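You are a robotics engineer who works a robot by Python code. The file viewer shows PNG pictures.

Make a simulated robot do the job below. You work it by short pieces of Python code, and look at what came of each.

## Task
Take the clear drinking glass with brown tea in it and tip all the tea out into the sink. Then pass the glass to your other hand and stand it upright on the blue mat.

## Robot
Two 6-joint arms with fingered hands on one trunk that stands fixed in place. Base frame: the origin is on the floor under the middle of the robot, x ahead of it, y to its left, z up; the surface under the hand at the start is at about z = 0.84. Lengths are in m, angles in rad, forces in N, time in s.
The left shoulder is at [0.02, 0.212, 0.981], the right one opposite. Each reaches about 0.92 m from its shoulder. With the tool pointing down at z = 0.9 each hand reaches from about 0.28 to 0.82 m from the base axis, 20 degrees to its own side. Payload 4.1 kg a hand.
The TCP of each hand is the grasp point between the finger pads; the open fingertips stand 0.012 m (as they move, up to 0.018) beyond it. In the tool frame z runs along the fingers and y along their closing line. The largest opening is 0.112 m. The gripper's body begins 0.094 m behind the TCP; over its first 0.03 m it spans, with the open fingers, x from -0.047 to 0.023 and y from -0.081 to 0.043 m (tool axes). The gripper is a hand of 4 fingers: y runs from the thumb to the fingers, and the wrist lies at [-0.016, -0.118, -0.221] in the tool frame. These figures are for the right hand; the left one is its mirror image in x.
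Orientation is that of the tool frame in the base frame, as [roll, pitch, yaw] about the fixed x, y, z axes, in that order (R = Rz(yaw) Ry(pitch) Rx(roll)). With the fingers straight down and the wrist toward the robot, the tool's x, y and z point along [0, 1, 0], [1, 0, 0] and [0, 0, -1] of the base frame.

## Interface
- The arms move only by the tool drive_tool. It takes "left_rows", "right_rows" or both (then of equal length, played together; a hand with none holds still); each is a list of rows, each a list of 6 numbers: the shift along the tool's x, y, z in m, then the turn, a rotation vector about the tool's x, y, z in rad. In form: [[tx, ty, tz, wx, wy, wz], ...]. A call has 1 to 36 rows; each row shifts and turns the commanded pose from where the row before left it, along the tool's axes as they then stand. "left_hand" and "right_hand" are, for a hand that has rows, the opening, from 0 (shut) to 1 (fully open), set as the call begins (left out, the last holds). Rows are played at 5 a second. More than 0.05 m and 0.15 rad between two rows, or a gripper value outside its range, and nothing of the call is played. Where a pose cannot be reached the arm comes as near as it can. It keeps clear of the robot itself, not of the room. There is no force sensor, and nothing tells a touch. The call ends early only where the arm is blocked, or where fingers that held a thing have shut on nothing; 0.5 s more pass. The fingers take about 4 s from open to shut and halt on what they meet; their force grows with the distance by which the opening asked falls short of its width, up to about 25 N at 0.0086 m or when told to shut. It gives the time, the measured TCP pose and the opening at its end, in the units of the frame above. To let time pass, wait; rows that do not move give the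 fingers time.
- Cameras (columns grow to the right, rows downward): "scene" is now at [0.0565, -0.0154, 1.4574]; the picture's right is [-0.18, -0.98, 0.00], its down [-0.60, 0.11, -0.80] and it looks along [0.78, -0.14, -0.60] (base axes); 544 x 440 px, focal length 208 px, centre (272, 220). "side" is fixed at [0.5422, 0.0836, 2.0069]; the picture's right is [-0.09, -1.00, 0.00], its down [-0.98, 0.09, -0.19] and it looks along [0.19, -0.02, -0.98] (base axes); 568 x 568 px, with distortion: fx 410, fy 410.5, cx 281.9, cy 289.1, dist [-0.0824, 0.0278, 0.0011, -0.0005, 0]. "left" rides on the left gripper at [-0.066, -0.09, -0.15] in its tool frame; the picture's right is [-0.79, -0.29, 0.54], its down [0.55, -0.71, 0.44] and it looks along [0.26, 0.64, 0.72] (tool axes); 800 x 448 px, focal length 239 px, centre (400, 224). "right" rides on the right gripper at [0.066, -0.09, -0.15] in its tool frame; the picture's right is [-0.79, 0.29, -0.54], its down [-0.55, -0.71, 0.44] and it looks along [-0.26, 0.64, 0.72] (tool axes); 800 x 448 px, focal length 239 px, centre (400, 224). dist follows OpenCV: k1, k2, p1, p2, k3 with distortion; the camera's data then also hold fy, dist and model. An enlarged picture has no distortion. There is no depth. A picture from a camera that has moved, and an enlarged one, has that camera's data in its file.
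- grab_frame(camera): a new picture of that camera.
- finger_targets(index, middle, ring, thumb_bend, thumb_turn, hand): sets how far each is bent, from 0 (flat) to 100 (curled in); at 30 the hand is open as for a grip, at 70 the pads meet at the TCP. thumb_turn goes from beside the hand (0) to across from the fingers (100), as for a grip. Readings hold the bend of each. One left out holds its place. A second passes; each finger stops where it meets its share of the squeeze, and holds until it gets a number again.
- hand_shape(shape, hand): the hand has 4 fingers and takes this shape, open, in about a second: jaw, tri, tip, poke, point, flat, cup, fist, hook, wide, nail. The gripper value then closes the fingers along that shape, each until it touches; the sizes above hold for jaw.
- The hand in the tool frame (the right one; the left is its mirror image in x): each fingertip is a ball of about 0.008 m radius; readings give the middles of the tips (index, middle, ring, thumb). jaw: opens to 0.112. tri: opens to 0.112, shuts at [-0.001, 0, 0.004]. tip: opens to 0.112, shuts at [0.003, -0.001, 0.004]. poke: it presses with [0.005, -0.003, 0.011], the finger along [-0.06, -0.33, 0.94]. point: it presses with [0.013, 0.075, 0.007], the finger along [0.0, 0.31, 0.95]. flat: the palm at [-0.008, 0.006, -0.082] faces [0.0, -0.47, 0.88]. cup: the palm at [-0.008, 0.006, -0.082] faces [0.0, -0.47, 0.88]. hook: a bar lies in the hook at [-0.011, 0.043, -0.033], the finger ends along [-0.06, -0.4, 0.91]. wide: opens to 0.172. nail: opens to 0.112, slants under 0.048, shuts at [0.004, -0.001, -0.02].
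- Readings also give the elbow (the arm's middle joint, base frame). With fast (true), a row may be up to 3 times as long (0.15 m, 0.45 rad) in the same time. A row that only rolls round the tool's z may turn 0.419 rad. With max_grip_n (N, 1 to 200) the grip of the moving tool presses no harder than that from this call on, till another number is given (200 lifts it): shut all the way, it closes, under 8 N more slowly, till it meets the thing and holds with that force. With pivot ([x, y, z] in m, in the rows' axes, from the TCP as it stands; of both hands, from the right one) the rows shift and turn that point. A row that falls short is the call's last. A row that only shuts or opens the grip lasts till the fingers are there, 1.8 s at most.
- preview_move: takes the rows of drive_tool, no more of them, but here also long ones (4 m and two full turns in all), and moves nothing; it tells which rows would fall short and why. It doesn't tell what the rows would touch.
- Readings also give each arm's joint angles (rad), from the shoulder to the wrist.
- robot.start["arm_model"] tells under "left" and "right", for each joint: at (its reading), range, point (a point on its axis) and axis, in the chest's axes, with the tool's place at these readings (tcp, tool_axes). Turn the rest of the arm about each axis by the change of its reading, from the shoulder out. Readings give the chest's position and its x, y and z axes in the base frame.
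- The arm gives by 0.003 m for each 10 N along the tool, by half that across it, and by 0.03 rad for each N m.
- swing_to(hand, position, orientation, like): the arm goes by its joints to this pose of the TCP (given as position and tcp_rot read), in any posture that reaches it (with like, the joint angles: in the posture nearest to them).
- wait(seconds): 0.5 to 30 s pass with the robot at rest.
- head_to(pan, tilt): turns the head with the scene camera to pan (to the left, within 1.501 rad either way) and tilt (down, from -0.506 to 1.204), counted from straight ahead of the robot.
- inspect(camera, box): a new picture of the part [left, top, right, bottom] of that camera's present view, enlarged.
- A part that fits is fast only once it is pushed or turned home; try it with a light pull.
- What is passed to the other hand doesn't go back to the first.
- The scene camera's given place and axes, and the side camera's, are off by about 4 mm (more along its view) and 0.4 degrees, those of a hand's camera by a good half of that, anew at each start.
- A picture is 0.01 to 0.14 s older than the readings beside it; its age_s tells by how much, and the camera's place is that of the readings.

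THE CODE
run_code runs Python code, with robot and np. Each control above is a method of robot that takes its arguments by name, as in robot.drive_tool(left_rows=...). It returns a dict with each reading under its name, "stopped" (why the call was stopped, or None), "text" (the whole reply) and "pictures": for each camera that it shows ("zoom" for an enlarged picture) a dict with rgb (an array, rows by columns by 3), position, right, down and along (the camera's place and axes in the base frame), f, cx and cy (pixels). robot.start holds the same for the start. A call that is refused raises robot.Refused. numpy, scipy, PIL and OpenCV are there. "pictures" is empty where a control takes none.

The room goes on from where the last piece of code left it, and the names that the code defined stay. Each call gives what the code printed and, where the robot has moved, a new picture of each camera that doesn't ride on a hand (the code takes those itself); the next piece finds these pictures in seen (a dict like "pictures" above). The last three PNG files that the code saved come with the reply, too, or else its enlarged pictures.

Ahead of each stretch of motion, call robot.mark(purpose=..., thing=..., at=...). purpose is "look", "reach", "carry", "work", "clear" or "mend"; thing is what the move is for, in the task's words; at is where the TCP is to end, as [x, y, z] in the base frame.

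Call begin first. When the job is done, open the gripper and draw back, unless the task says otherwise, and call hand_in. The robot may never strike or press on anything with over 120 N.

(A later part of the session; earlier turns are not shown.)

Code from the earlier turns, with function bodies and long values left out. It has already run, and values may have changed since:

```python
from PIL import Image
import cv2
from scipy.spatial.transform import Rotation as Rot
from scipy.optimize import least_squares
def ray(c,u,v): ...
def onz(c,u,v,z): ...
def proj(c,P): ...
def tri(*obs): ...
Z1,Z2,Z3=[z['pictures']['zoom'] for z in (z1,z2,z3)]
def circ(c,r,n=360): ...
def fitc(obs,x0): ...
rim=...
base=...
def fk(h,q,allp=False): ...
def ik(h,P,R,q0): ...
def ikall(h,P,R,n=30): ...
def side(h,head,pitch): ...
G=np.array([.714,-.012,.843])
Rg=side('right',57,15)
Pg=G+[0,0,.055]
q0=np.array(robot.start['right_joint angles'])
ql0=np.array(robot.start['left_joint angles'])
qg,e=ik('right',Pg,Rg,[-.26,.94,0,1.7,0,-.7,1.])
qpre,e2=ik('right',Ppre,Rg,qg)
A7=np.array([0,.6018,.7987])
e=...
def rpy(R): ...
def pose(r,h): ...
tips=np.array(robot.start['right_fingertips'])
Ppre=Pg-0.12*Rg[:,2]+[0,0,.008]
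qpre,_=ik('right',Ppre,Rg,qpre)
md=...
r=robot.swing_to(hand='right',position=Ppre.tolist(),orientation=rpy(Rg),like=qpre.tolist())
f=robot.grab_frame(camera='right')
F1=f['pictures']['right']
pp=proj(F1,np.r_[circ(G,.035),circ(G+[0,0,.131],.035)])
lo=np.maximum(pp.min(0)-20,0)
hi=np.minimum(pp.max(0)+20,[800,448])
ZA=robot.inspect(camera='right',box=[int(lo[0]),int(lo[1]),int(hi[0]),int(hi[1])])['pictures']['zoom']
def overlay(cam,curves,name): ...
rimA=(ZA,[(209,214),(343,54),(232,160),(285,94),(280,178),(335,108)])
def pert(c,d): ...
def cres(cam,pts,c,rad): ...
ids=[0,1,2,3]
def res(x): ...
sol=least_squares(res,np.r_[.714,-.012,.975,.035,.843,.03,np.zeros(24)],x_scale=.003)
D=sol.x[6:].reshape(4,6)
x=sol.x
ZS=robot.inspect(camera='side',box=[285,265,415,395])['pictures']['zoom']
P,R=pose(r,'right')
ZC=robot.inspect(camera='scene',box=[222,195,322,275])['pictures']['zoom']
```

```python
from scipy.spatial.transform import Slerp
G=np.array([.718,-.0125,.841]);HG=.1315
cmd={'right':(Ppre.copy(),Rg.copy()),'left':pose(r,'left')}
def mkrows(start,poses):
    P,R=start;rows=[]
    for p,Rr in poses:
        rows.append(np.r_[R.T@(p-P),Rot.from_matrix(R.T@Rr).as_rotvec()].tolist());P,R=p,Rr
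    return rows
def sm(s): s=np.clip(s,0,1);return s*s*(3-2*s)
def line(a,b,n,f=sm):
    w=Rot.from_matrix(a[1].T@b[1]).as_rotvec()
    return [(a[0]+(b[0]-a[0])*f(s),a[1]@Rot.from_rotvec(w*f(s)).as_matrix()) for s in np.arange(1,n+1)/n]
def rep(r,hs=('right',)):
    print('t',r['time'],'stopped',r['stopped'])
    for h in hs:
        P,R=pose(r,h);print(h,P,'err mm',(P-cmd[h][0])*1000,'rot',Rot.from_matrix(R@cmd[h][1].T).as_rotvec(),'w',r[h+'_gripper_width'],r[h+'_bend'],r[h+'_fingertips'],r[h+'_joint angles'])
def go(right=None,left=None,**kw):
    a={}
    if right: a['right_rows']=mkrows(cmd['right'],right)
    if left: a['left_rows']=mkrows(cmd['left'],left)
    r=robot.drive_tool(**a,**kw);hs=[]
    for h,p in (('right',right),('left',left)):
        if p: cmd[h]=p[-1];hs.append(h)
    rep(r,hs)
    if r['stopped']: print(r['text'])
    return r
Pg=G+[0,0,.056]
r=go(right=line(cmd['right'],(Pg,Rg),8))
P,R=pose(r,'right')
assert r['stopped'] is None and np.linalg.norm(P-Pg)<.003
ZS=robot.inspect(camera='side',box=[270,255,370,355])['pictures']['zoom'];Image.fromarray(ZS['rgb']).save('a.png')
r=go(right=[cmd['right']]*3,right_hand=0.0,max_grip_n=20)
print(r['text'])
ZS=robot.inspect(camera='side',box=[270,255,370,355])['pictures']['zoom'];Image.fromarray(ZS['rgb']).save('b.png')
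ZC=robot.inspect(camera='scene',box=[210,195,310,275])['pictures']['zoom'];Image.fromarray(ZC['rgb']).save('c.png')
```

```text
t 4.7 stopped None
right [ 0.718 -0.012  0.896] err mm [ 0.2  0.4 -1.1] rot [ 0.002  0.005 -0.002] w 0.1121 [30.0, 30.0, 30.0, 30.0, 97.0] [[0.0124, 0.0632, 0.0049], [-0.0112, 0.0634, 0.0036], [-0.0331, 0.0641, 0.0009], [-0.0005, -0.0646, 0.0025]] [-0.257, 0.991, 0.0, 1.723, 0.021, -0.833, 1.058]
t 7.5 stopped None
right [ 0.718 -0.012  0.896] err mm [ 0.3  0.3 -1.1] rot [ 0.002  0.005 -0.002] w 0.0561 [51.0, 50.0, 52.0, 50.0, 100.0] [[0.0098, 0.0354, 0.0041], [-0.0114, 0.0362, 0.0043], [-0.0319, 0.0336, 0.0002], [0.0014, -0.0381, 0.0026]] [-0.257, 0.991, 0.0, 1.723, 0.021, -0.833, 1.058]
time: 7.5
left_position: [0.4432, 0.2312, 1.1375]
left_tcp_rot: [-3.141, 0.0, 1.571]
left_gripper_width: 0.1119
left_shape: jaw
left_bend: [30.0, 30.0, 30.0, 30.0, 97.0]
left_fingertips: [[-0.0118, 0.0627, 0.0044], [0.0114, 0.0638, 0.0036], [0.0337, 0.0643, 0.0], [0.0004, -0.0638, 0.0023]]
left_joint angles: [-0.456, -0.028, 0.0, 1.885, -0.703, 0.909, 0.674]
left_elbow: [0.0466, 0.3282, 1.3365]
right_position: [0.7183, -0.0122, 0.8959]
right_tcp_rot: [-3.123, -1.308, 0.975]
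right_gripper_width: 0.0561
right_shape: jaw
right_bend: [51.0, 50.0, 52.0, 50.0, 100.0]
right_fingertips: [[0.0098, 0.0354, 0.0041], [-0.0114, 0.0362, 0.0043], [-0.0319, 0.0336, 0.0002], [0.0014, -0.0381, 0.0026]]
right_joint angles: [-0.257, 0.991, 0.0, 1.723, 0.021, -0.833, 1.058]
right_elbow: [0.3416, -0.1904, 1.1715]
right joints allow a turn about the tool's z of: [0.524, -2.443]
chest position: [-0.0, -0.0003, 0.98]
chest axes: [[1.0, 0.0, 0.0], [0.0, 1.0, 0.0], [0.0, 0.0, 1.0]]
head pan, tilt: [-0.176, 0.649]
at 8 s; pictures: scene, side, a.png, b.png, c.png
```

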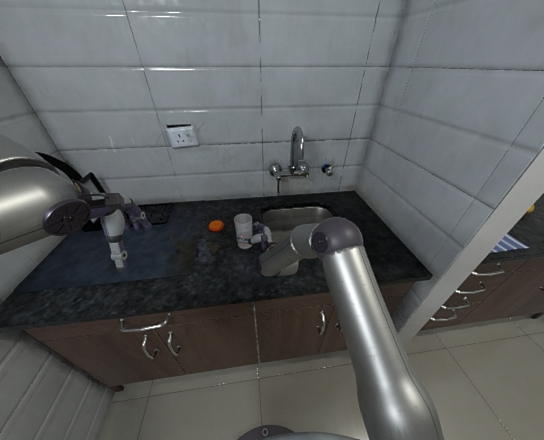

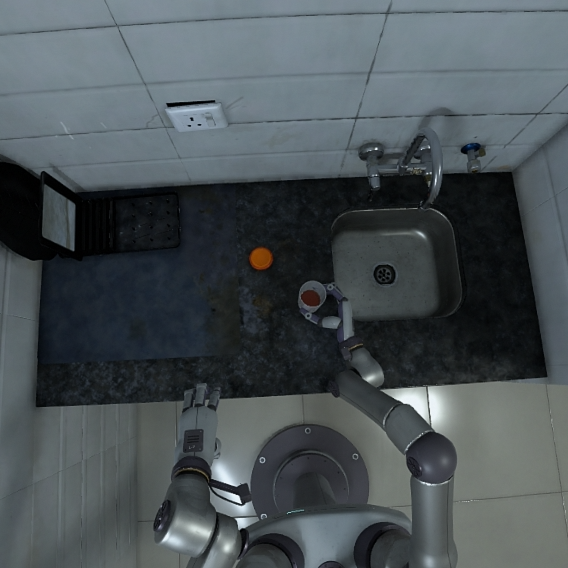

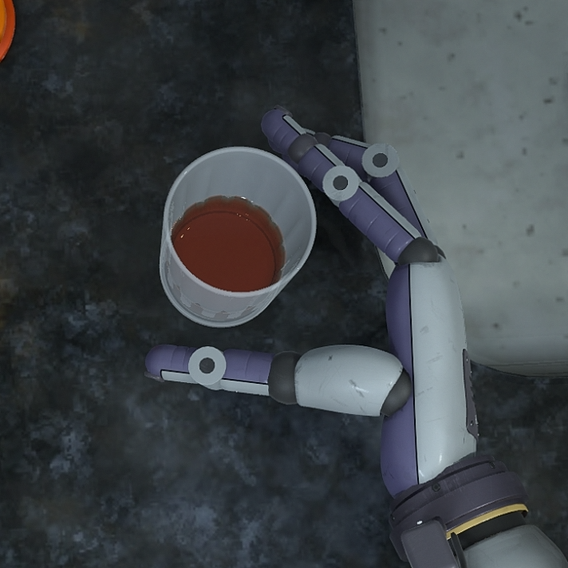

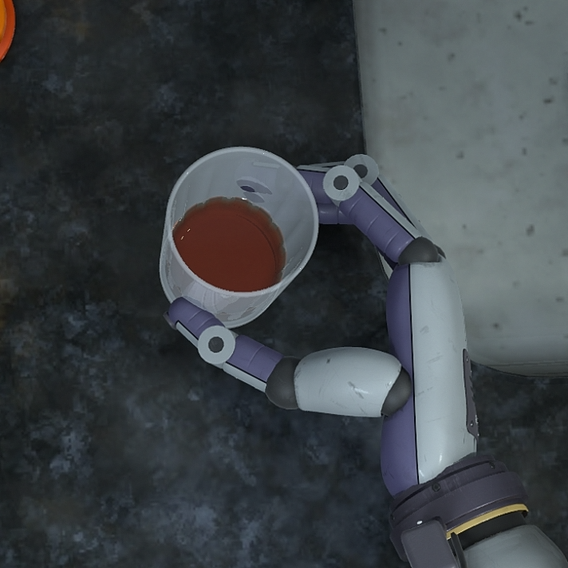

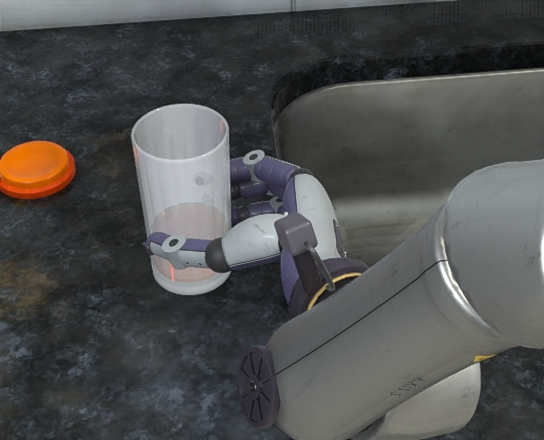

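```python
BOXR=[250,150,500,420]
REF=robot.inspect(camera='right',box=BOXR)['pictures']['zoom'];Image.fromarray(REF['rgb']).save('a.png')
P,R=pose(r,'right')
gb_t=R.T@(G+[0,-.001,0]-P);ga_t=R.T@np.array([0,0,1.])
Ps=np.array([.795,-.335,.955]);n=14;path=[]
for s in np.arange(1,n+1)/n:
    u=sm((s-.14)/.86);p=Pg+(Ps-Pg)*u;p[2]=Pg[2]+(Ps[2]-Pg[2])*sm(s/.4)
    path.append((p,side('right',57+(42-57)*u,15)))
rows=mkrows(cmd['right'],path);print(np.linalg.norm(np.array(rows)[:,:3],axis=1))
pv=robot.preview_move(right_rows=rows);print(pv['text'])
robot.mark(purpose='carry',thing='clear drinking glass with brown tea, to the sink',at=Ps.tolist())
r=go(right=path)
Zb=robot.inspect(camera='right',box=BOXR)['pictures']['zoom'];Image.fromarray(Zb['rgb']).save('b.png')
ZS=robot.inspect(camera='side',box=[320,190,480,350])['pictures']['zoom'];Image.fromarray(ZS['rgb']).save('c.png')
```

```text
[0.005 0.012 0.017 0.023 0.029 0.034 0.039 0.041 0.041 0.039 0.034 0.027 0.018 0.006]
every row is in reach
right fingertips at the last pose, as now bent (base frame): [[0.823, -0.357, 0.963], [0.82, -0.361, 0.943], [0.812, -0.366, 0.925], [0.772, -0.305, 0.955]]
t 10.8 stopped None
right [ 0.795 -0.335  0.953] err mm [-0.4 -0.3 -1.8] rot [ 0.001  0.002 -0.004] w 0.056 [51.0, 50.0, 51.0, 51.0, 100.0] [[0.0098, 0.0354, 0.0041], [-0.0114, 0.0362, 0.0043], [-0.0319, 0.0336, 0.0002], [0.0007, -0.0379, 0.0032]] [0.195, 0.859, 0.0, 1.431, -0.368, -0.525, 1.335]
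at 11 s; pictures: scene, side, a.png, b.png, c.png
```

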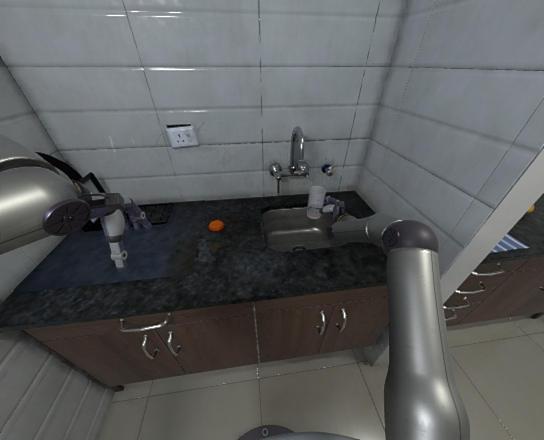

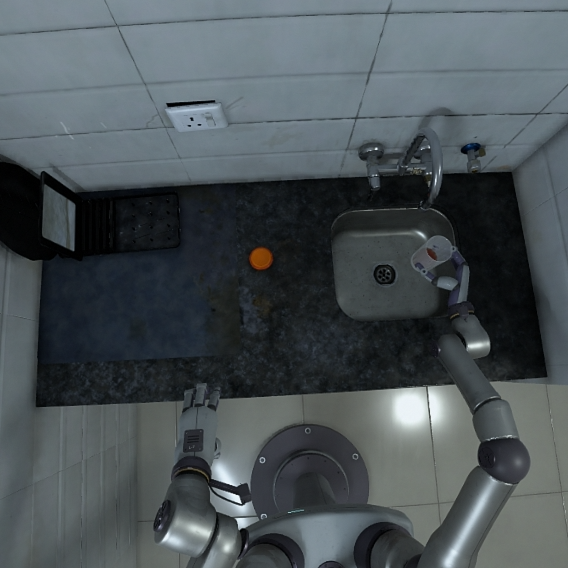

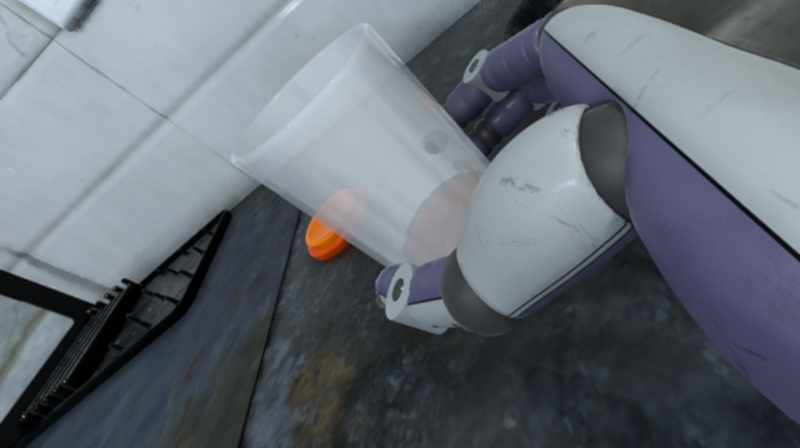

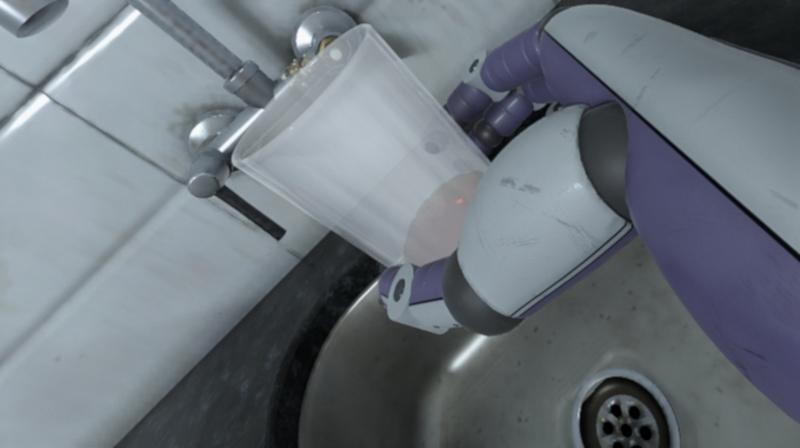

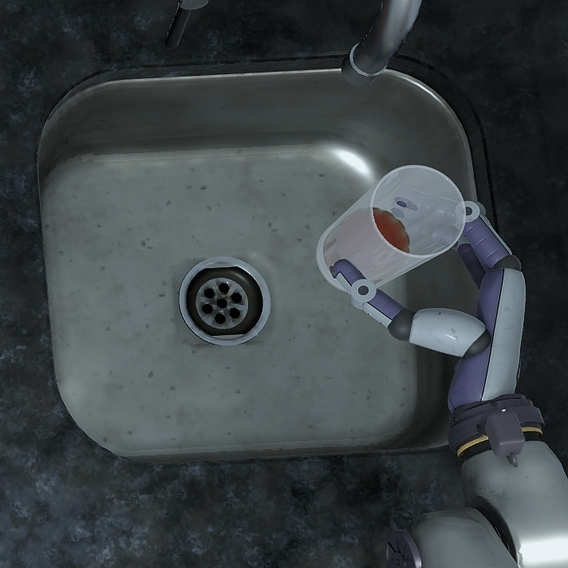

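```python
steps=[2,5,7.5,8,8,8,7.5,6,4.5,3.5]+[3]*13+[4,5,6,6,5,3.5,1.5]
ph=np.cumsum(steps);print(ph[-1],len(ph))
R42=side('right',42,15)
def pourpose(a): return (Ps+np.array([.005,0,-.03])*sm(a/85),R42@Rot.from_rotvec(-A7/np.linalg.norm(A7)*np.radians(a)).as_matrix())
path=[pourpose(a) for a in ph]
for a in (60,75,90,110,130):
    P,R=pourpose(a);ax=R@ga_t;c=P+R@gb_t+ax*HG;d=np.array([0,0,-1.])+ax*ax[2];d/=np.linalg.norm(d)
    print(a,'tilt',np.degrees(np.arccos(ax[2])).round(1),'lip',c+.035*d,'cam',P+R@[.066,-.09,-.15],'thenar',P+R@[0,-.055,-.07])
path+= [path[-1]]*(36-len(path))
pv=robot.preview_move(right_rows=mkrows(cmd['right'],path));print(pv['text'])
assert 'every row is in reach' in pv['text']
robot.mark(purpose='work',thing='tip all the tea out into the sink',at=path[-1][0].tolist())
r=go(right=path)
Zb=robot.inspect(camera='right',box=BOXR)['pictures']['zoom'];Image.fromarray(Zb['rgb']).save('a.png')
ZS=robot.inspect(camera='side',box=[320,190,480,350])['pictures']['zoom'];Image.fromarray(ZS['rgb']).save('b.png')
ZS=robot.inspect(camera='left',box=[520,0,760,135])['pictures']['zoom'];Image.fromarray(ZS['rgb']).save('c.png')
```

```text
130.0 30
60 tilt 58.7 lip [ 0.782 -0.254  0.942] cam [ 0.634 -0.291  1.007] thenar [ 0.712 -0.341  0.948]
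75 tilt 73.3 lip [ 0.78  -0.254  0.916] cam [ 0.631 -0.283  0.987] thenar [ 0.713 -0.341  0.943]
90 tilt 87.7 lip [ 0.778 -0.26   0.894] cam [ 0.627 -0.279  0.968] thenar [ 0.713 -0.341  0.942]
110 tilt 106.7 lip [ 0.777 -0.276  0.871] cam [ 0.622 -0.281  0.945] thenar [ 0.713 -0.342  0.942]
130 tilt 125.0 lip [ 0.779 -0.297  0.853] cam [ 0.618 -0.291  0.924] thenar [ 0.713 -0.343  0.942]
every row is in reach
right fingertips at the last pose, as now bent (base frame): [[0.824, -0.308, 0.93], [0.829, -0.32, 0.945], [0.829, -0.333, 0.961], [0.778, -0.361, 0.909]]
t 18.1 stopped None
right [ 0.8   -0.334  0.925] err mm [0.1 0.6 0.4] rot [-0.    -0.002  0.   ] w 0.0556 [51.0, 50.0, 52.0, 51.0, 100.0] [[0.0098, 0.0354, 0.0041], [-0.0114, 0.0362, 0.0043], [-0.0319, 0.0336, 0.0002], [0.0018, -0.0381, 0.0034]] [0.073, 0.857, 0.0, 1.407, -0.143, -0.478, -1.103]
at 18 s; pictures: scene, side, a.png, b.png, c.png
```

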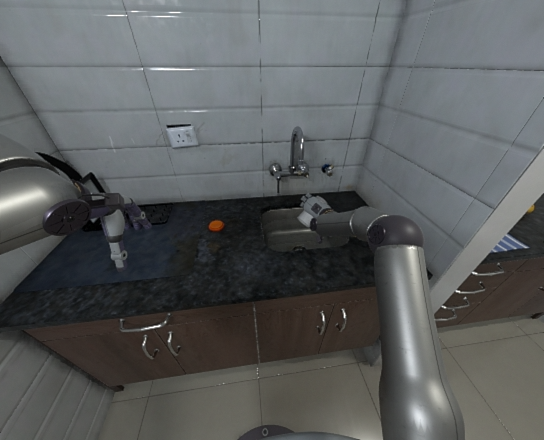

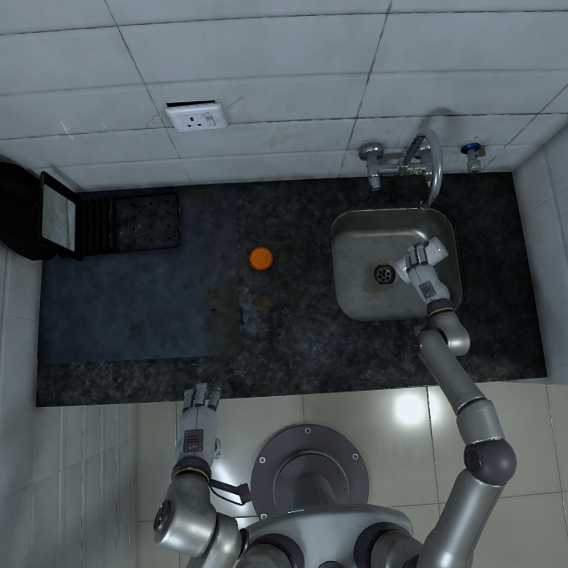

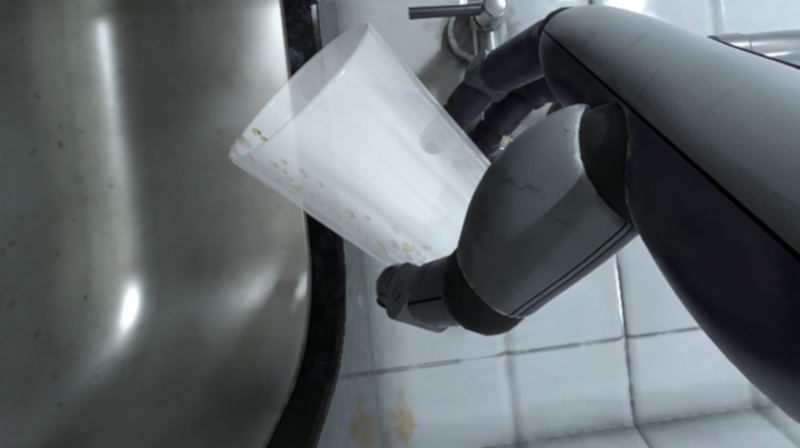

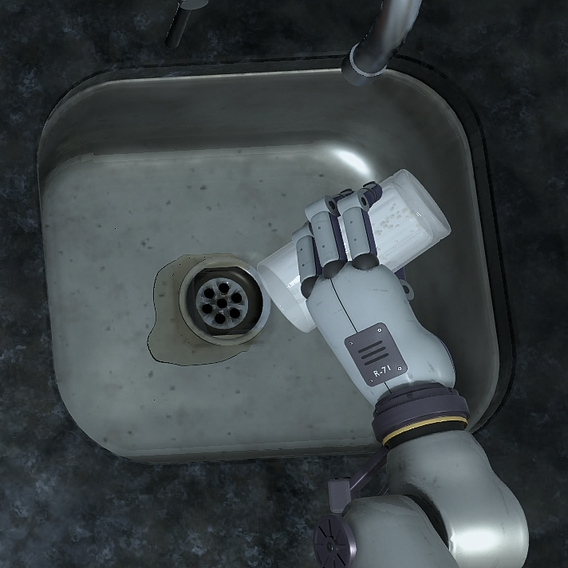

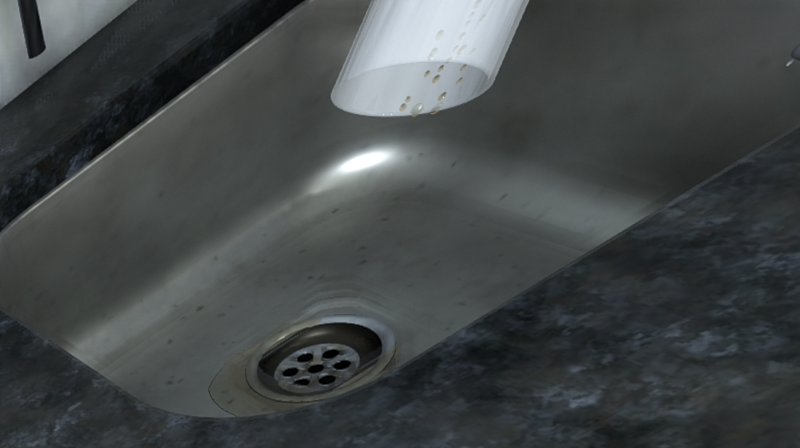

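```python
Zc=pert(robot.inspect(camera='side',box=[270,255,370,355])['pictures']['zoom'],D[3])
Pm=np.array([0.7183,-0.0122,0.8959]);Rm=Rot.from_euler('xyz',[-3.123,-1.308,0.975]).as_matrix()
def bt(u,v,xx):
    o,d=ray(Zc,u,v);o=Rm.T@(o-Pm);d=Rm.T@d;return o+d*(xx-o[0])/d[0]
K={k:bt(*v) for k,v in dict(tIPo=(207,365,.011),tIPc=(216,344,.011),tM=(287,379,0),tB=(392,388,.003),iM=(420,254,.013),iP=(340,183,.024),mPo=(381,160,0),mPc=(361,170,0),p0=(425,275,.015),p1=(430,480,.01),fl=(445,515,-.01),tTo=(160,360,0),iTo=(277,124,.012)).items()}
for k,v in K.items(): print(k,v)
def wx(p,x): return np.array([x,p[1],p[2]])
def hand(h,op):
    L=lambda a,b:np.array(a)*(1-op)+np.array(b)*op
    caps=[]
    tIP=wx(L(K['tIPc'],K['tIPo']),0)
    caps+=[(L([.001,-.039,.003],[0,-.064,.002]),tIP,.0095),(tIP,tIP,.014),(tIP,wx(K['tM'],0),.011),(wx(K['tM'],0)*.7+.3*wx(K['tB'],0),wx(K['tB'],0),.018)]
    for xx,tc,to,pp in ((.013,[.01,.037,.004],[.012,.063,.004],K['iP']),(-.011,[-.011,.037,.004],[-.011,.064,.004],L(K['mPc'],K['mPo'])),(-.035,[-.032,.034,0],[-.034,.064,0],L(K['iP'],K['mPc']))):
        pj=wx(pp,xx);caps+=[(L(tc,to),pj,.009),(pj,pj,.013),(pj,wx(K['iM'],xx),.011)]
    for xx in (.008,-.012,-.033): caps.append((wx(K['p0'],xx),wx(K['p1'],xx),.02))
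    W=np.array([-.016,-.118,-.221]);caps+=[(W+A7*.07,W+A7*.08,.036),(W,W+A7*.03,.055),(np.array([.066,-.09,-.15]),np.array([.066,-.1,-.165]),.02)]
    pts=[];rad=[]
    for a,b,rr in caps:
        for s in np.linspace(0,1,7): pts.append(a+(b-a)*s);rad.append(rr)
    pts=np.array(pts)
    if h=='left': pts[:,0]*=-1
    return pts,np.array(rad)
def clear(pr,pl,opr,opl):
    a,ra=hand('right',opr);b,rb=hand('left',opl);a=pr[0]+a@pr[1].T;b=pl[0]+b@pl[1].T
    d=np.linalg.norm(a[:,None]-b[None],axis=2)-ra[:,None]-rb[None];i,j=np.unravel_index(d.argmin(),d.shape);return round(d.min()*1000,1),int(i//7),int(j//7)
for rel in (120,130,140,150,160):
  for pl in (15,22,30):
    print(rel,pl,[[clear((np.array([0,0,.055]),side('right',75,15)),(np.array([0,0,hh]),side('left',75-rel,pl)),a,b) for a,b in ((0,1),(0,0),(1,0))] for hh in (.104,.110)])
```

```text
tIPo [ 0.011 -0.058 -0.02 ]
tIPc [ 0.011 -0.047 -0.019]
tM [ 0.    -0.046 -0.055]
tB [ 0.003 -0.029 -0.102]
iM [ 0.013  0.033 -0.087]
iP [ 0.024  0.047 -0.04 ]
mPo [ 0.     0.071 -0.047]
mPc [ 0.     0.062 -0.04 ]
p0 [ 0.015  0.025 -0.094]
p1 [ 0.01  -0.061 -0.138]
fl [-0.01  -0.07  -0.148]
tTo [ 0.    -0.064  0.005]
iTo [0.012 0.064 0.005]
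120 15 [[(np.float64(6.3), 3, 0), (np.float64(18.4), 3, 1), (np.float64(18.4), 3, 1)], [(np.float64(11.8), 3, 0), (np.float64(22.9), 3, 1), (np.float64(22.9), 3, 1)]]
120 22 [[(np.float64(6.1), 3, 0), (np.float64(19.8), 3, 1), (np.float64(19.8), 3, 1)], [(np.float64(11.6), 3, 0), (np.float64(24.4), 3, 1), (np.float64(24.4), 3, 1)]]
120 30 [[(np.float64(5.9), 3, 0), (np.float64(21.2), 3, 1), (np.float64(21.2), 3, 1)], [(np.float64(11.4), 3, 0), (np.float64(26.0), 3, 1), (np.float64(26.0), 3, 1)]]
130 15 [[(np.float64(7.2), 3, 0), (np.float64(16.2), 4, 10), (np.float64(21.5), 2, 1)], [(np.float64(12.6), 3, 0), (np.float64(18.4), 4, 10), (np.float64(26.5), 3, 0)]]
130 22 [[(np.float64(7.0), 3, 0), (np.float64(20.1), 4, 10), (np.float64(22.2), 3, 0)], [(np.float64(12.4), 3, 0), (np.float64(22.2), 4, 10), (np.float64(26.2), 3, 0)]]
130 30 [[(np.float64(6.8), 3, 0), (np.float64(21.9), 4, 7), (np.float64(22.0), 3, 0)], [(np.float64(12.2), 3, 0), (np.float64(25.9), 3, 0), (np.float64(25.9), 3, 0)]]
140 15 [[(np.float64(12.1), 3, 0), (np.float64(10.8), 4, 10), (np.float64(21.9), 1, 1)], [(np.float64(16.9), 3, 0), (np.float64(13.3), 4, 10), (np.float64(27.8), 1, 1)]]
140 22 [[(np.float64(11.9), 3, 0), (np.float64(14.7), 4, 10), (np.float64(23.9), 3, 0)], [(np.float64(16.7), 3, 0), (np.float64(17.1), 4, 10), (np.float64(27.7), 3, 0)]]
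140 30 [[(np.float64(11.8), 3, 0), (np.float64(17.9), 4, 7), (np.float64(23.7), 3, 0)], [(np.float64(16.6), 3, 0), (np.float64(21.6), 4, 10), (np.float64(27.5), 3, 0)]]
150 15 [[(np.float64(18.6), 2, 0), (np.float64(5.2), 4, 10), (np.float64(22.8), 1, 1)], [(np.float64(20.5), 4, 10), (np.float64(8.3), 4, 10), (np.float64(25.6), 4, 10)]]
150 22 [[(np.float64(18.4), 2, 0), (np.float64(9.1), 4, 10), (np.float64(24.1), 4, 7)], [(np.float64(23.3), 4, 10), (np.float64(12.0), 4, 10), (np.float64(27.9), 4, 7)]]
150 30 [[(np.float64(18.2), 2, 0), (np.float64(13.6), 4, 10), (np.float64(24.9), 2, 0)], [(np.float64(23.5), 3, 0), (np.float64(16.4), 4, 10), (np.float64(29.1), 4, 7)]]
160 15 [[(np.float64(14.0), 4, 10), (np.float64(-0.1), 4, 10), (np.float64(18.9), 4, 10)], [(np.float64(15.9), 4, 10), (np.float64(3.7), 4, 10), (np.float64(20.5), 4, 10)]]
160 22 [[(np.float64(16.4), 4, 10), (np.float64(3.6), 4, 10), (np.float64(19.9), 4, 7)], [(np.float64(18.4), 4, 10), (np.float64(7.2), 4, 10), (np.float64(23.3), 4, 10)]]
160 30 [[(np.float64(19.5), 4, 10), (np.float64(8.1), 4, 10), (np.float64(21.0), 4, 7)], [(np.float64(21.7), 4, 10), (np.float64(11.5), 4, 10), (np.float64(25.0), 4, 7)]]
at 18 s; pictures: 037_zoom.png
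```

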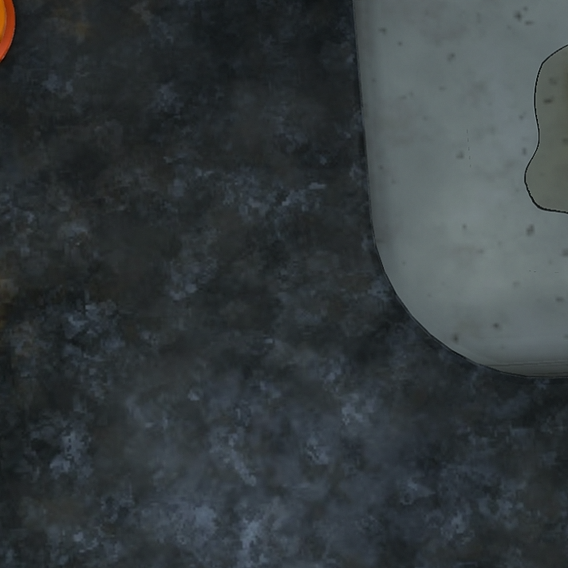

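```python
for H in ([.60,0.0,.91],[.62,0.04,.90],[.62,0.08,.90],[.66,0.04,.90]):
  H=np.array(H)
  for hr in (78,85,92):
    hl=hr-142
    qr,e=ik('right',H+[0,0,.055],side('right',hr,15),qg)
    Rl=side('left',hl,20)
    ql,e2=ik('left',H+[0,0,.106],Rl,[-.3,.7,0,1.8,0,-.6,1.])
    qlp,e3=ik('left',H+[0,0,.115]-.12*Rl[:,2],Rl,ql)
    print(H,hr,hl,'R',qr,'L',ql,'Lpre',qlp,round(e+e2+e3,4))
for M in ([.70,.36],[.70,.42],[.72,.40]):
  for hl in (-50,-40,-30):
    print(M,hl,ik('left',np.r_[M,.95],side('left',hl,20),[.1,.7,0,1.7,0,-.6,1.]))
for (u,v) in ((445,410),(43,431),(440,75),(330,200),(135,225),(250,335)): print(onz(pert(Z3,D[3]),u,v,.843))
```

```text
[0.6  0.   0.91] 78 -64 R [-0.205  0.694  0.     2.128 -0.49  -0.86   1.282] L [-0.416  0.555  0.     2.076  0.139 -0.655  0.937] Lpre [-0.256  0.251  0.     2.275 -0.12  -0.549  1.086] 0.0
[0.6  0.   0.91] 85 -57 R [-0.134  0.708  0.     2.079 -0.751 -0.838  1.414] L [-0.479  0.567  0.     2.054  0.399 -0.708  0.79 ] Lpre [-0.369  0.236  0.     2.283  0.276 -0.593  0.828] 0.0
[0.6  0.   0.91] 92 -50 R [-0.069  0.735  0.     2.007 -1.019 -0.836  1.566] L [-0.535  0.588  0.     2.021  0.622 -0.781  0.674] Lpre [-0.476  0.242  0.     2.283  0.595 -0.693  0.643] 0.0
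[0.62 0.04 0.9 ] 78 -64 R [-0.276  0.784  0.     2.017 -0.413 -0.831  1.266] L [-0.302  0.56   0.     2.069 -0.033 -0.65   1.028] Lpre [-0.114  0.278  0.     2.251 -0.362 -0.571  1.234] 0.0
[0.62 0.04 0.9 ] 85 -57 R [-0.208  0.796  0.     1.975 -0.674 -0.808  1.402] L [-0.368  0.567  0.     2.055  0.24  -0.692  0.872] Lpre [-0.23   0.253  0.     2.276  0.043 -0.591  0.973] 0.0
[0.62 0.04 0.9 ] 92 -50 R [-0.143  0.82   0.     1.909 -0.945 -0.805  1.558] L [-0.428  0.583  0.     2.029  0.479 -0.755  0.744] Lpre [-0.34   0.248  0.     2.284  0.394 -0.663  0.758] 0.0
[0.62 0.08 0.9 ] 78 -64 R [-0.362  0.829  0.     1.964 -0.31  -0.812  1.234] L [-0.209  0.52   0.     2.106 -0.175 -0.652  1.104] Lpre [ 0.011  0.255  0.     2.256 -0.575 -0.589  1.367] 0.0
[0.62 0.08 0.9 ] 85 -57 R [-0.294  0.837  0.     1.932 -0.569 -0.788  1.368] L [-0.279  0.523  0.     2.1    0.11  -0.686  0.94 ] Lpre [-0.111  0.22   0.     2.298 -0.159 -0.583  1.098] 0.0
[0.62 0.08 0.9 ] 92 -50 R [-0.229  0.857  0.     1.876 -0.842 -0.781  1.523] L [-0.344  0.536  0.     2.08   0.363 -0.741  0.803] Lpre [-0.229  0.204  0.     2.312  0.228 -0.628  0.852] 0.0
[0.66 0.04 0.9 ] 78 -64 R [-0.249  0.843  0.     1.862 -0.489 -0.749  1.338] L [-0.275  0.629  0.     1.92  -0.084 -0.57   1.062] Lpre [-0.099  0.361  0.     2.118 -0.419 -0.529  1.286] 0.0
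[0.66 0.04 0.9 ] 85 -57 R [-0.184  0.861  0.     1.814 -0.768 -0.742  1.503] L [-0.335  0.632  0.     1.902  0.216 -0.603  0.867] Lpre [-0.205  0.334  0.     2.144 -0.    -0.539  0.999] 0.0
[0.66 0.04 0.9 ] 92 -50 R [-0.122  0.893  0.     1.735 -1.055 -0.758  1.685] L [-0.389  0.644  0.     1.875  0.474 -0.663  0.708] Lpre [-0.303  0.325  0.     2.152  0.363 -0.604  0.759] 0.0
[0.7, 0.36] -50 (array([ 0.343,  0.656,  0.   ,  1.781, -0.723, -0.64 ,  1.462]), np.float64(3.2288626642774205e-13))
[0.7, 0.36] -40 (array([ 0.246,  0.634,  0.   ,  1.821, -0.28 , -0.632,  1.174]), np.float64(1.2664445661413004e-10))
[0.7, 0.36] -30 (array([ 0.159,  0.635,  0.   ,  1.813,  0.124, -0.672,  0.921]), np.float64(1.1710276680422023e-15))
[0.7, 0.42] -50 (array([ 0.467,  0.683,  0.   ,  1.671, -0.972, -0.649,  1.658]), np.float64(4.444779332875507e-09))
[0.7, 0.42] -40 (array([ 0.37 ,  0.646,  0.   ,  1.746, -0.513, -0.605,  1.346]), np.float64(6.460228916765805e-13))
[0.7, 0.42] -30 (array([ 0.278,  0.633,  0.   ,  1.756, -0.068, -0.611,  1.049]), np.float64(2.724041731461422e-10))
[0.72, 0.4] -50 (array([ 0.413,  0.714,  0.   ,  1.629, -0.915, -0.612,  1.635]), np.float64(8.416179088155868e-10))
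[0.72, 0.4] -40 (array([ 0.316,  0.68 ,  0.   ,  1.691, -0.439, -0.57 ,  1.304]), np.float64(1.4634998964151446e-14))
[0.72, 0.4] -30 (array([ 0.229,  0.671,  0.   ,  1.689,  0.016, -0.582,  0.99 ]), np.float64(4.457856065059516e-12))
[0.589 0.204 0.843]
[0.611 0.776 0.843]
[1.102 0.176 0.843]
[0.916 0.354 0.843]
[0.904 0.646 0.843]
[0.723 0.479 0.843]
at 18 s; pictures: none, as the robot has not moved
```

```python
H=np.array([.63,.04,.90]);Ph=H+[0,0,.056];HR,HL=80,-62
st=np.array([2,5,7,8,8,8,8,8,8,8,8,8,8,7.5,7,6.5,6,4.5,3,1.5]);print(st.sum())
ang=np.r_[130-np.cumsum(st),np.zeros(10)][:28];path=[]
for i,a in enumerate(ang):
    u=sm((i+1-11)/17);P,_=pourpose(a)
    path.append((P+(Ph-Ps)*u,side('right',42+(HR-42)*u,15)@Rot.from_rotvec(-A7/np.linalg.norm(A7)*np.radians(a)).as_matrix()))
rows=np.array(mkrows(cmd['right'],path));print(np.linalg.norm(rows[:,:3],axis=1).max(),np.linalg.norm(rows[:,3:],axis=1).max())
pv=robot.preview_move(right_rows=rows.tolist());print(pv['text'])
assert 'every row is in reach' in pv['text']
robot.mark(purpose='carry',thing='the emptied glass, to pass it to the other hand',at=Ph.tolist())
r=go(right=path)
Zb=robot.inspect(camera='right',box=BOXR)['pictures']['zoom']
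P,R=pose(r,'right');gb=P+R@gb_t;ga=R@ga_t;print(gb,ga)
def gl(gb,ga,n=50): return [circ(gb,.0309,n),circ(gb+ga*HG,.0347,n)]
def zoomon(camera,pts,m=15):
    c=robot.grab_frame(camera=camera)['pictures'][camera];pp=proj(c,pts);hh,ww=c['rgb'].shape[:2]
    lo=np.maximum(pp.min(0)-m,0);hi=np.minimum(pp.max(0)+m,[ww,hh])
    return robot.inspect(camera=camera,box=[int(lo[0]),int(lo[1]),int(hi[0]),int(hi[1])])['pictures']['zoom']
overlay(pert(Zb,D[1]),gl(gb,ga),'a.png')
ZS=zoomon('side',np.vstack(gl(gb,ga)),30);overlay(pert(ZS,D[3]),gl(gb,ga,30),'b.png')
ZL2=zoomon('left',np.vstack(gl(gb,ga)),25);overlay(pert(ZL2,D[0]),gl(gb,ga),'c.png')
Rl=side('left',HL,20);Plpre=gb+ga*.106-.12*Rl[:,2]+[0,0,.005]
qlp,e=ik('left',Plpre,Rl,[-.15,.28,0,2.25,-.2,-.57,1.1]);print(Plpre,qlp,e)
b,rb=hand('left',1)
for s in np.linspace(0,1,11):
    o=fk('left',ql0+(qlp-ql0)*s);w=o[0]+b@o[1].T
    dg=np.hypot(np.maximum(np.linalg.norm(w[:,:2]-gb[:2],axis=1)-.035,0),np.maximum(w[:,2]-gb[2]-HG,0))-rb
    print(round(s,1),o[0],dg.min().round(3),clear((P,R),o,0,1))
```

```text
130.0
0.03610990977956731 0.1396263401595469
every row is in reach
right fingertips at the last pose, as now bent (base frame): [[0.666, 0.04, 0.963], [0.666, 0.035, 0.944], [0.662, 0.027, 0.926], [0.594, 0.05, 0.956]]
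t 24.0 stopped None
right [0.631 0.04  0.955] err mm [ 1.3 -0.2 -1.1] rot [-0.004 -0.005 -0.005] w 0.0553 [50.0, 50.0, 51.0, 51.0, 100.0] [[0.0098, 0.0354, 0.0041], [-0.0114, 0.0362, 0.0043], [-0.0306, 0.0354, 0.0004], [0.0018, -0.0381, 0.0034]] [-0.253, 0.803, 0.0, 1.965, -0.494, -0.801, 1.311]
[0.632 0.038 0.9  ] [-0.01   0.004  1.   ]
[0.578 0.138 1.052] [-0.142  0.3    0.     2.23  -0.252 -0.573  1.163] 8.180577321702201e-11
0.0 [0.444 0.23  1.137] 0.202 (np.float64(241.5), 0, 4)
0.1 [0.462 0.204 1.119] 0.166 (np.float64(208.7), 0, 4)
0.2 [0.479 0.18  1.104] 0.135 (np.float64(180.7), 0, 4)
0.3 [0.494 0.159 1.091] 0.109 (np.float64(158.0), 0, 4)
0.4 [0.508 0.142 1.081] 0.088 (np.float64(140.7), 0, 4)
0.5 [0.522 0.129 1.073] 0.072 (np.float64(128.8), 0, 4)
0.6 [0.535 0.121 1.066] 0.061 (np.float64(119.4), 0, 7)
0.7 [0.547 0.117 1.061] 0.057 (np.float64(115.1), 0, 7)
0.8 [0.559 0.119 1.058] 0.059 (np.float64(116.0), 0, 10)
0.9 [0.569 0.126 1.055] 0.068 (np.float64(111.9), 1, 0)
1.0 [0.578 0.138 1.052] 0.084 (np.float64(109.9), 1, 0)
at 24 s; pictures: scene, side, a.png, b.png, c.png
```

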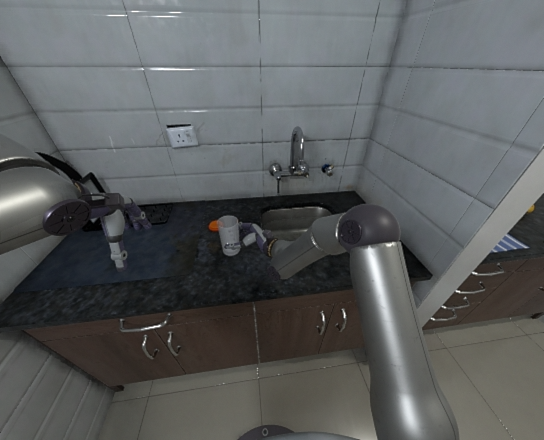

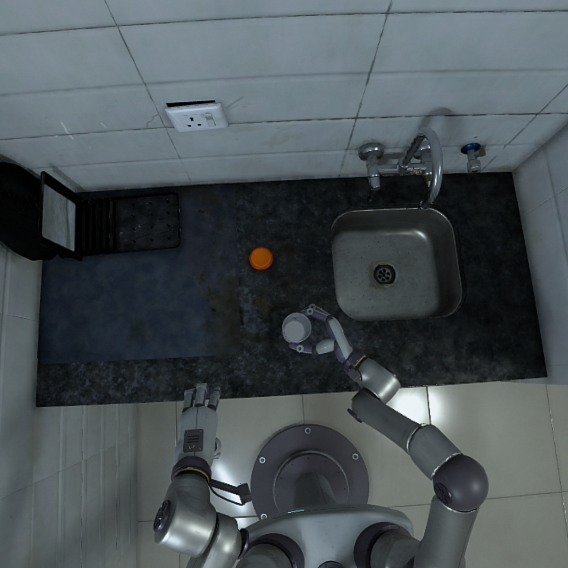

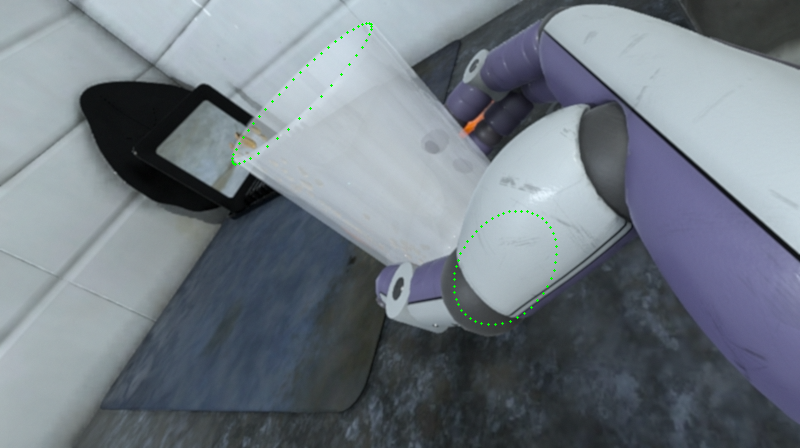

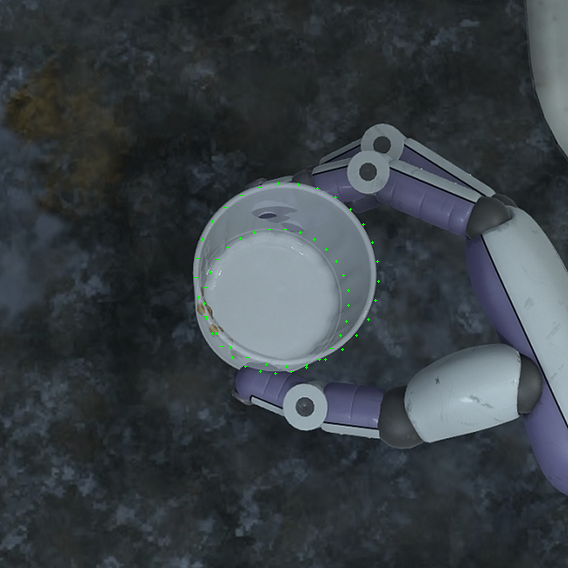

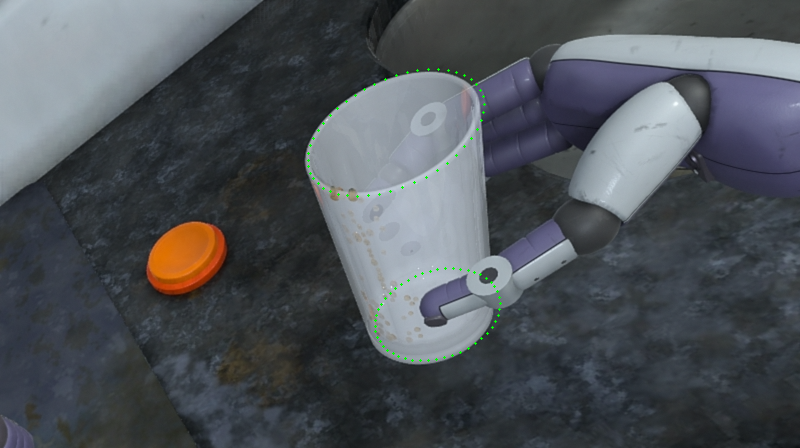

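```python
gb=gb+[0,.001,0]
Pl=gb+ga*.107;Plpre=Pl-.12*Rl[:,2]+[0,0,.004]
qlp,e=ik('left',Plpre,Rl,qlp)
robot.mark(purpose='reach',thing='the glass, with the other hand',at=Pl.tolist())
r=robot.swing_to(hand='left',position=Plpre.tolist(),orientation=rpy(Rl),like=qlp.tolist());cmd['left']=(Plpre,Rl);rep(r,('left','right'))
ZS=robot.inspect(camera='side',box=[200,265,380,420])['pictures']['zoom'];Image.fromarray(ZS['rgb']).save('a.png')
ZL2=zoomon('left',np.vstack(gl(gb,ga)),25);overlay(pert(ZL2,D[0]),gl(gb,ga),'b.png')
path=line(cmd['left'],(Pl,Rl),9)
print([clear(pose(r,'right'),p,0,1) for p in path])
print(robot.preview_move(left_rows=mkrows(cmd['left'],path))['text'])
```

```text
t 26.5 stopped None
left [0.578 0.138 1.053] err mm [ 0.33  -1.249  0.853] rot [ 0.001 -0.     0.004] w 0.1116 [30.0, 30.0, 30.0, 30.0, 97.0] [[-0.0118, 0.0627, 0.0044], [0.0114, 0.0638, 0.0036], [0.0337, 0.0643, 0.0], [0.0004, -0.0638, 0.0023]] [-0.14, 0.3, 0.0, 2.232, -0.25, -0.578, 1.157]
right [0.631 0.041 0.955] err mm [ 1.   0.8 -0.8] rot [-0.004 -0.005 -0.005] w 0.0556 [50.0, 50.0, 51.0, 51.0, 100.0] [[0.0098, 0.0354, 0.0041], [-0.0114, 0.0362, 0.0043], [-0.0306, 0.0354, 0.0004], [-0.0002, -0.0382, 0.0029]] [-0.253, 0.801, 0.0, 1.967, -0.494, -0.801, 1.311]
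[(np.float64(105.8), 1, 0), (np.float64(95.7), 1, 0), (np.float64(81.4), 1, 0), (np.float64(65.3), 1, 0), (np.float64(50.0), 1, 0), (np.float64(38.1), 1, 0), (np.float64(27.9), 3, 0), (np.float64(18.0), 3, 0), (np.float64(14.5), 3, 0)]
every row is in reach
left fingertips at the last pose, as now bent (base frame): [[0.69, 0.062, 1.017], [0.688, 0.07, 0.995], [0.682, 0.08, 0.975], [0.575, 0.008, 1.006]]
at 26 s; pictures: scene, side, a.png, b.png
```

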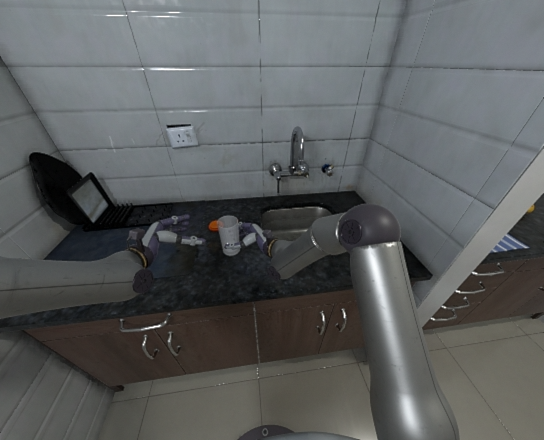

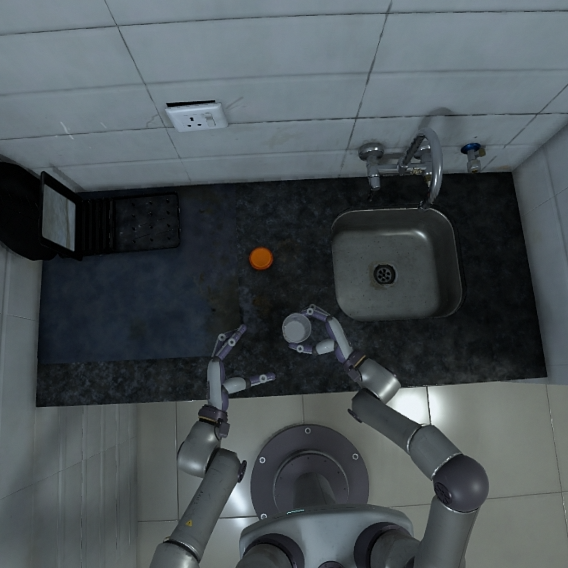

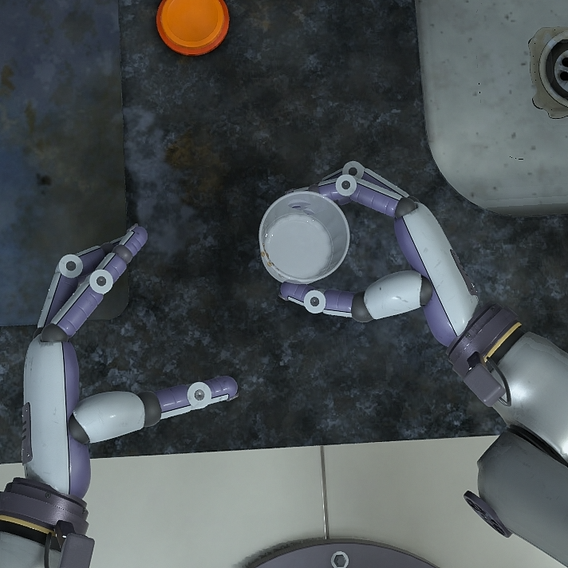

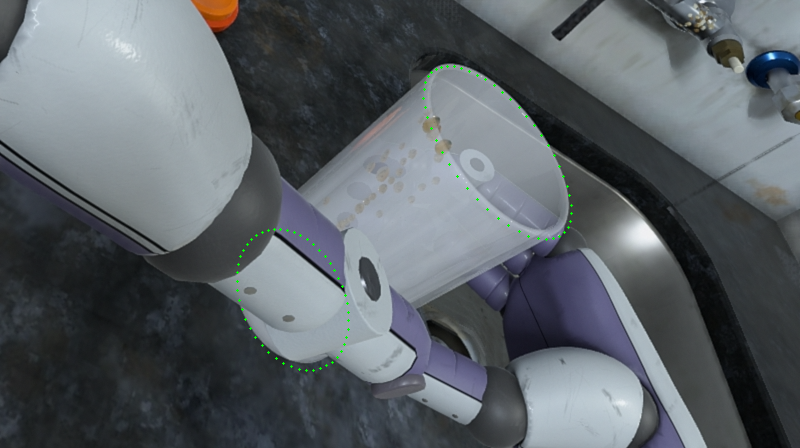

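```python
Pl=Pl+[.0005,0,0]+.001*Rl[:,2]
r=go(left=line(cmd['left'],(Pl,Rl),9))
assert r['stopped'] is None and np.linalg.norm(pose(r,'left')[0]-Pl)<.003
r=go(left=[cmd['left']]*3,left_hand=0.0,max_grip_n=20);rep(r)
ZS=robot.inspect(camera='side',box=[250,285,350,385])['pictures']['zoom'];Image.fromarray(ZS['rgb']).save('a.png')
ZC=robot.inspect(camera='scene',box=[185,200,275,272])['pictures']['zoom'];Image.fromarray(ZC['rgb']).save('b.png')
BOXL=[300,180,560,420]
REFL=robot.inspect(camera='left',box=BOXL)['pictures']['zoom'];Zb=robot.inspect(camera='right',box=BOXR)['pictures']['zoom']
Image.fromarray(np.vstack([REFL['rgb'],Zb['rgb']])).save('c.png')
```

```text
t 28.8 stopped None
left [0.632 0.039 1.006] err mm [ 0.55   0.445 -0.362] rot [-0.    -0.004  0.002] w 0.1116 [30.0, 30.0, 30.0, 30.0, 97.0] [[-0.0118, 0.0627, 0.0044], [0.0114, 0.0638, 0.0036], [0.0337, 0.0643, 0.0], [0.0004, -0.0638, 0.0023]] [-0.314, 0.583, 0.0, 2.023, 0.038, -0.639, 0.986]
t 32.5 stopped None
left [0.633 0.039 1.006] err mm [ 0.65   0.545 -0.662] rot [-0.    -0.004  0.002] w 0.0577 [50.0, 50.0, 50.0, 49.0, 100.0] [[-0.0091, 0.0348, 0.0049], [0.011, 0.036, 0.0034], [0.0322, 0.0347, -0.0001], [0.0, -0.0414, 0.0032]] [-0.314, 0.583, 0.0, 2.023, 0.037, -0.639, 0.986]
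t 32.5 stopped None
right [0.631 0.041 0.955] err mm [ 0.8  0.9 -0.8] rot [-0.006 -0.005 -0.005] w 0.0547 [50.0, 50.0, 51.0, 51.0, 100.0] [[0.0085, 0.0348, 0.0048], [-0.0108, 0.0364, 0.0047], [-0.0306, 0.0354, 0.0004], [-0.0002, -0.0382, 0.0029]] [-0.253, 0.801, 0.0, 1.969, -0.494, -0.801, 1.309]
at 32 s; pictures: scene, side, a.png, b.png, c.png
```

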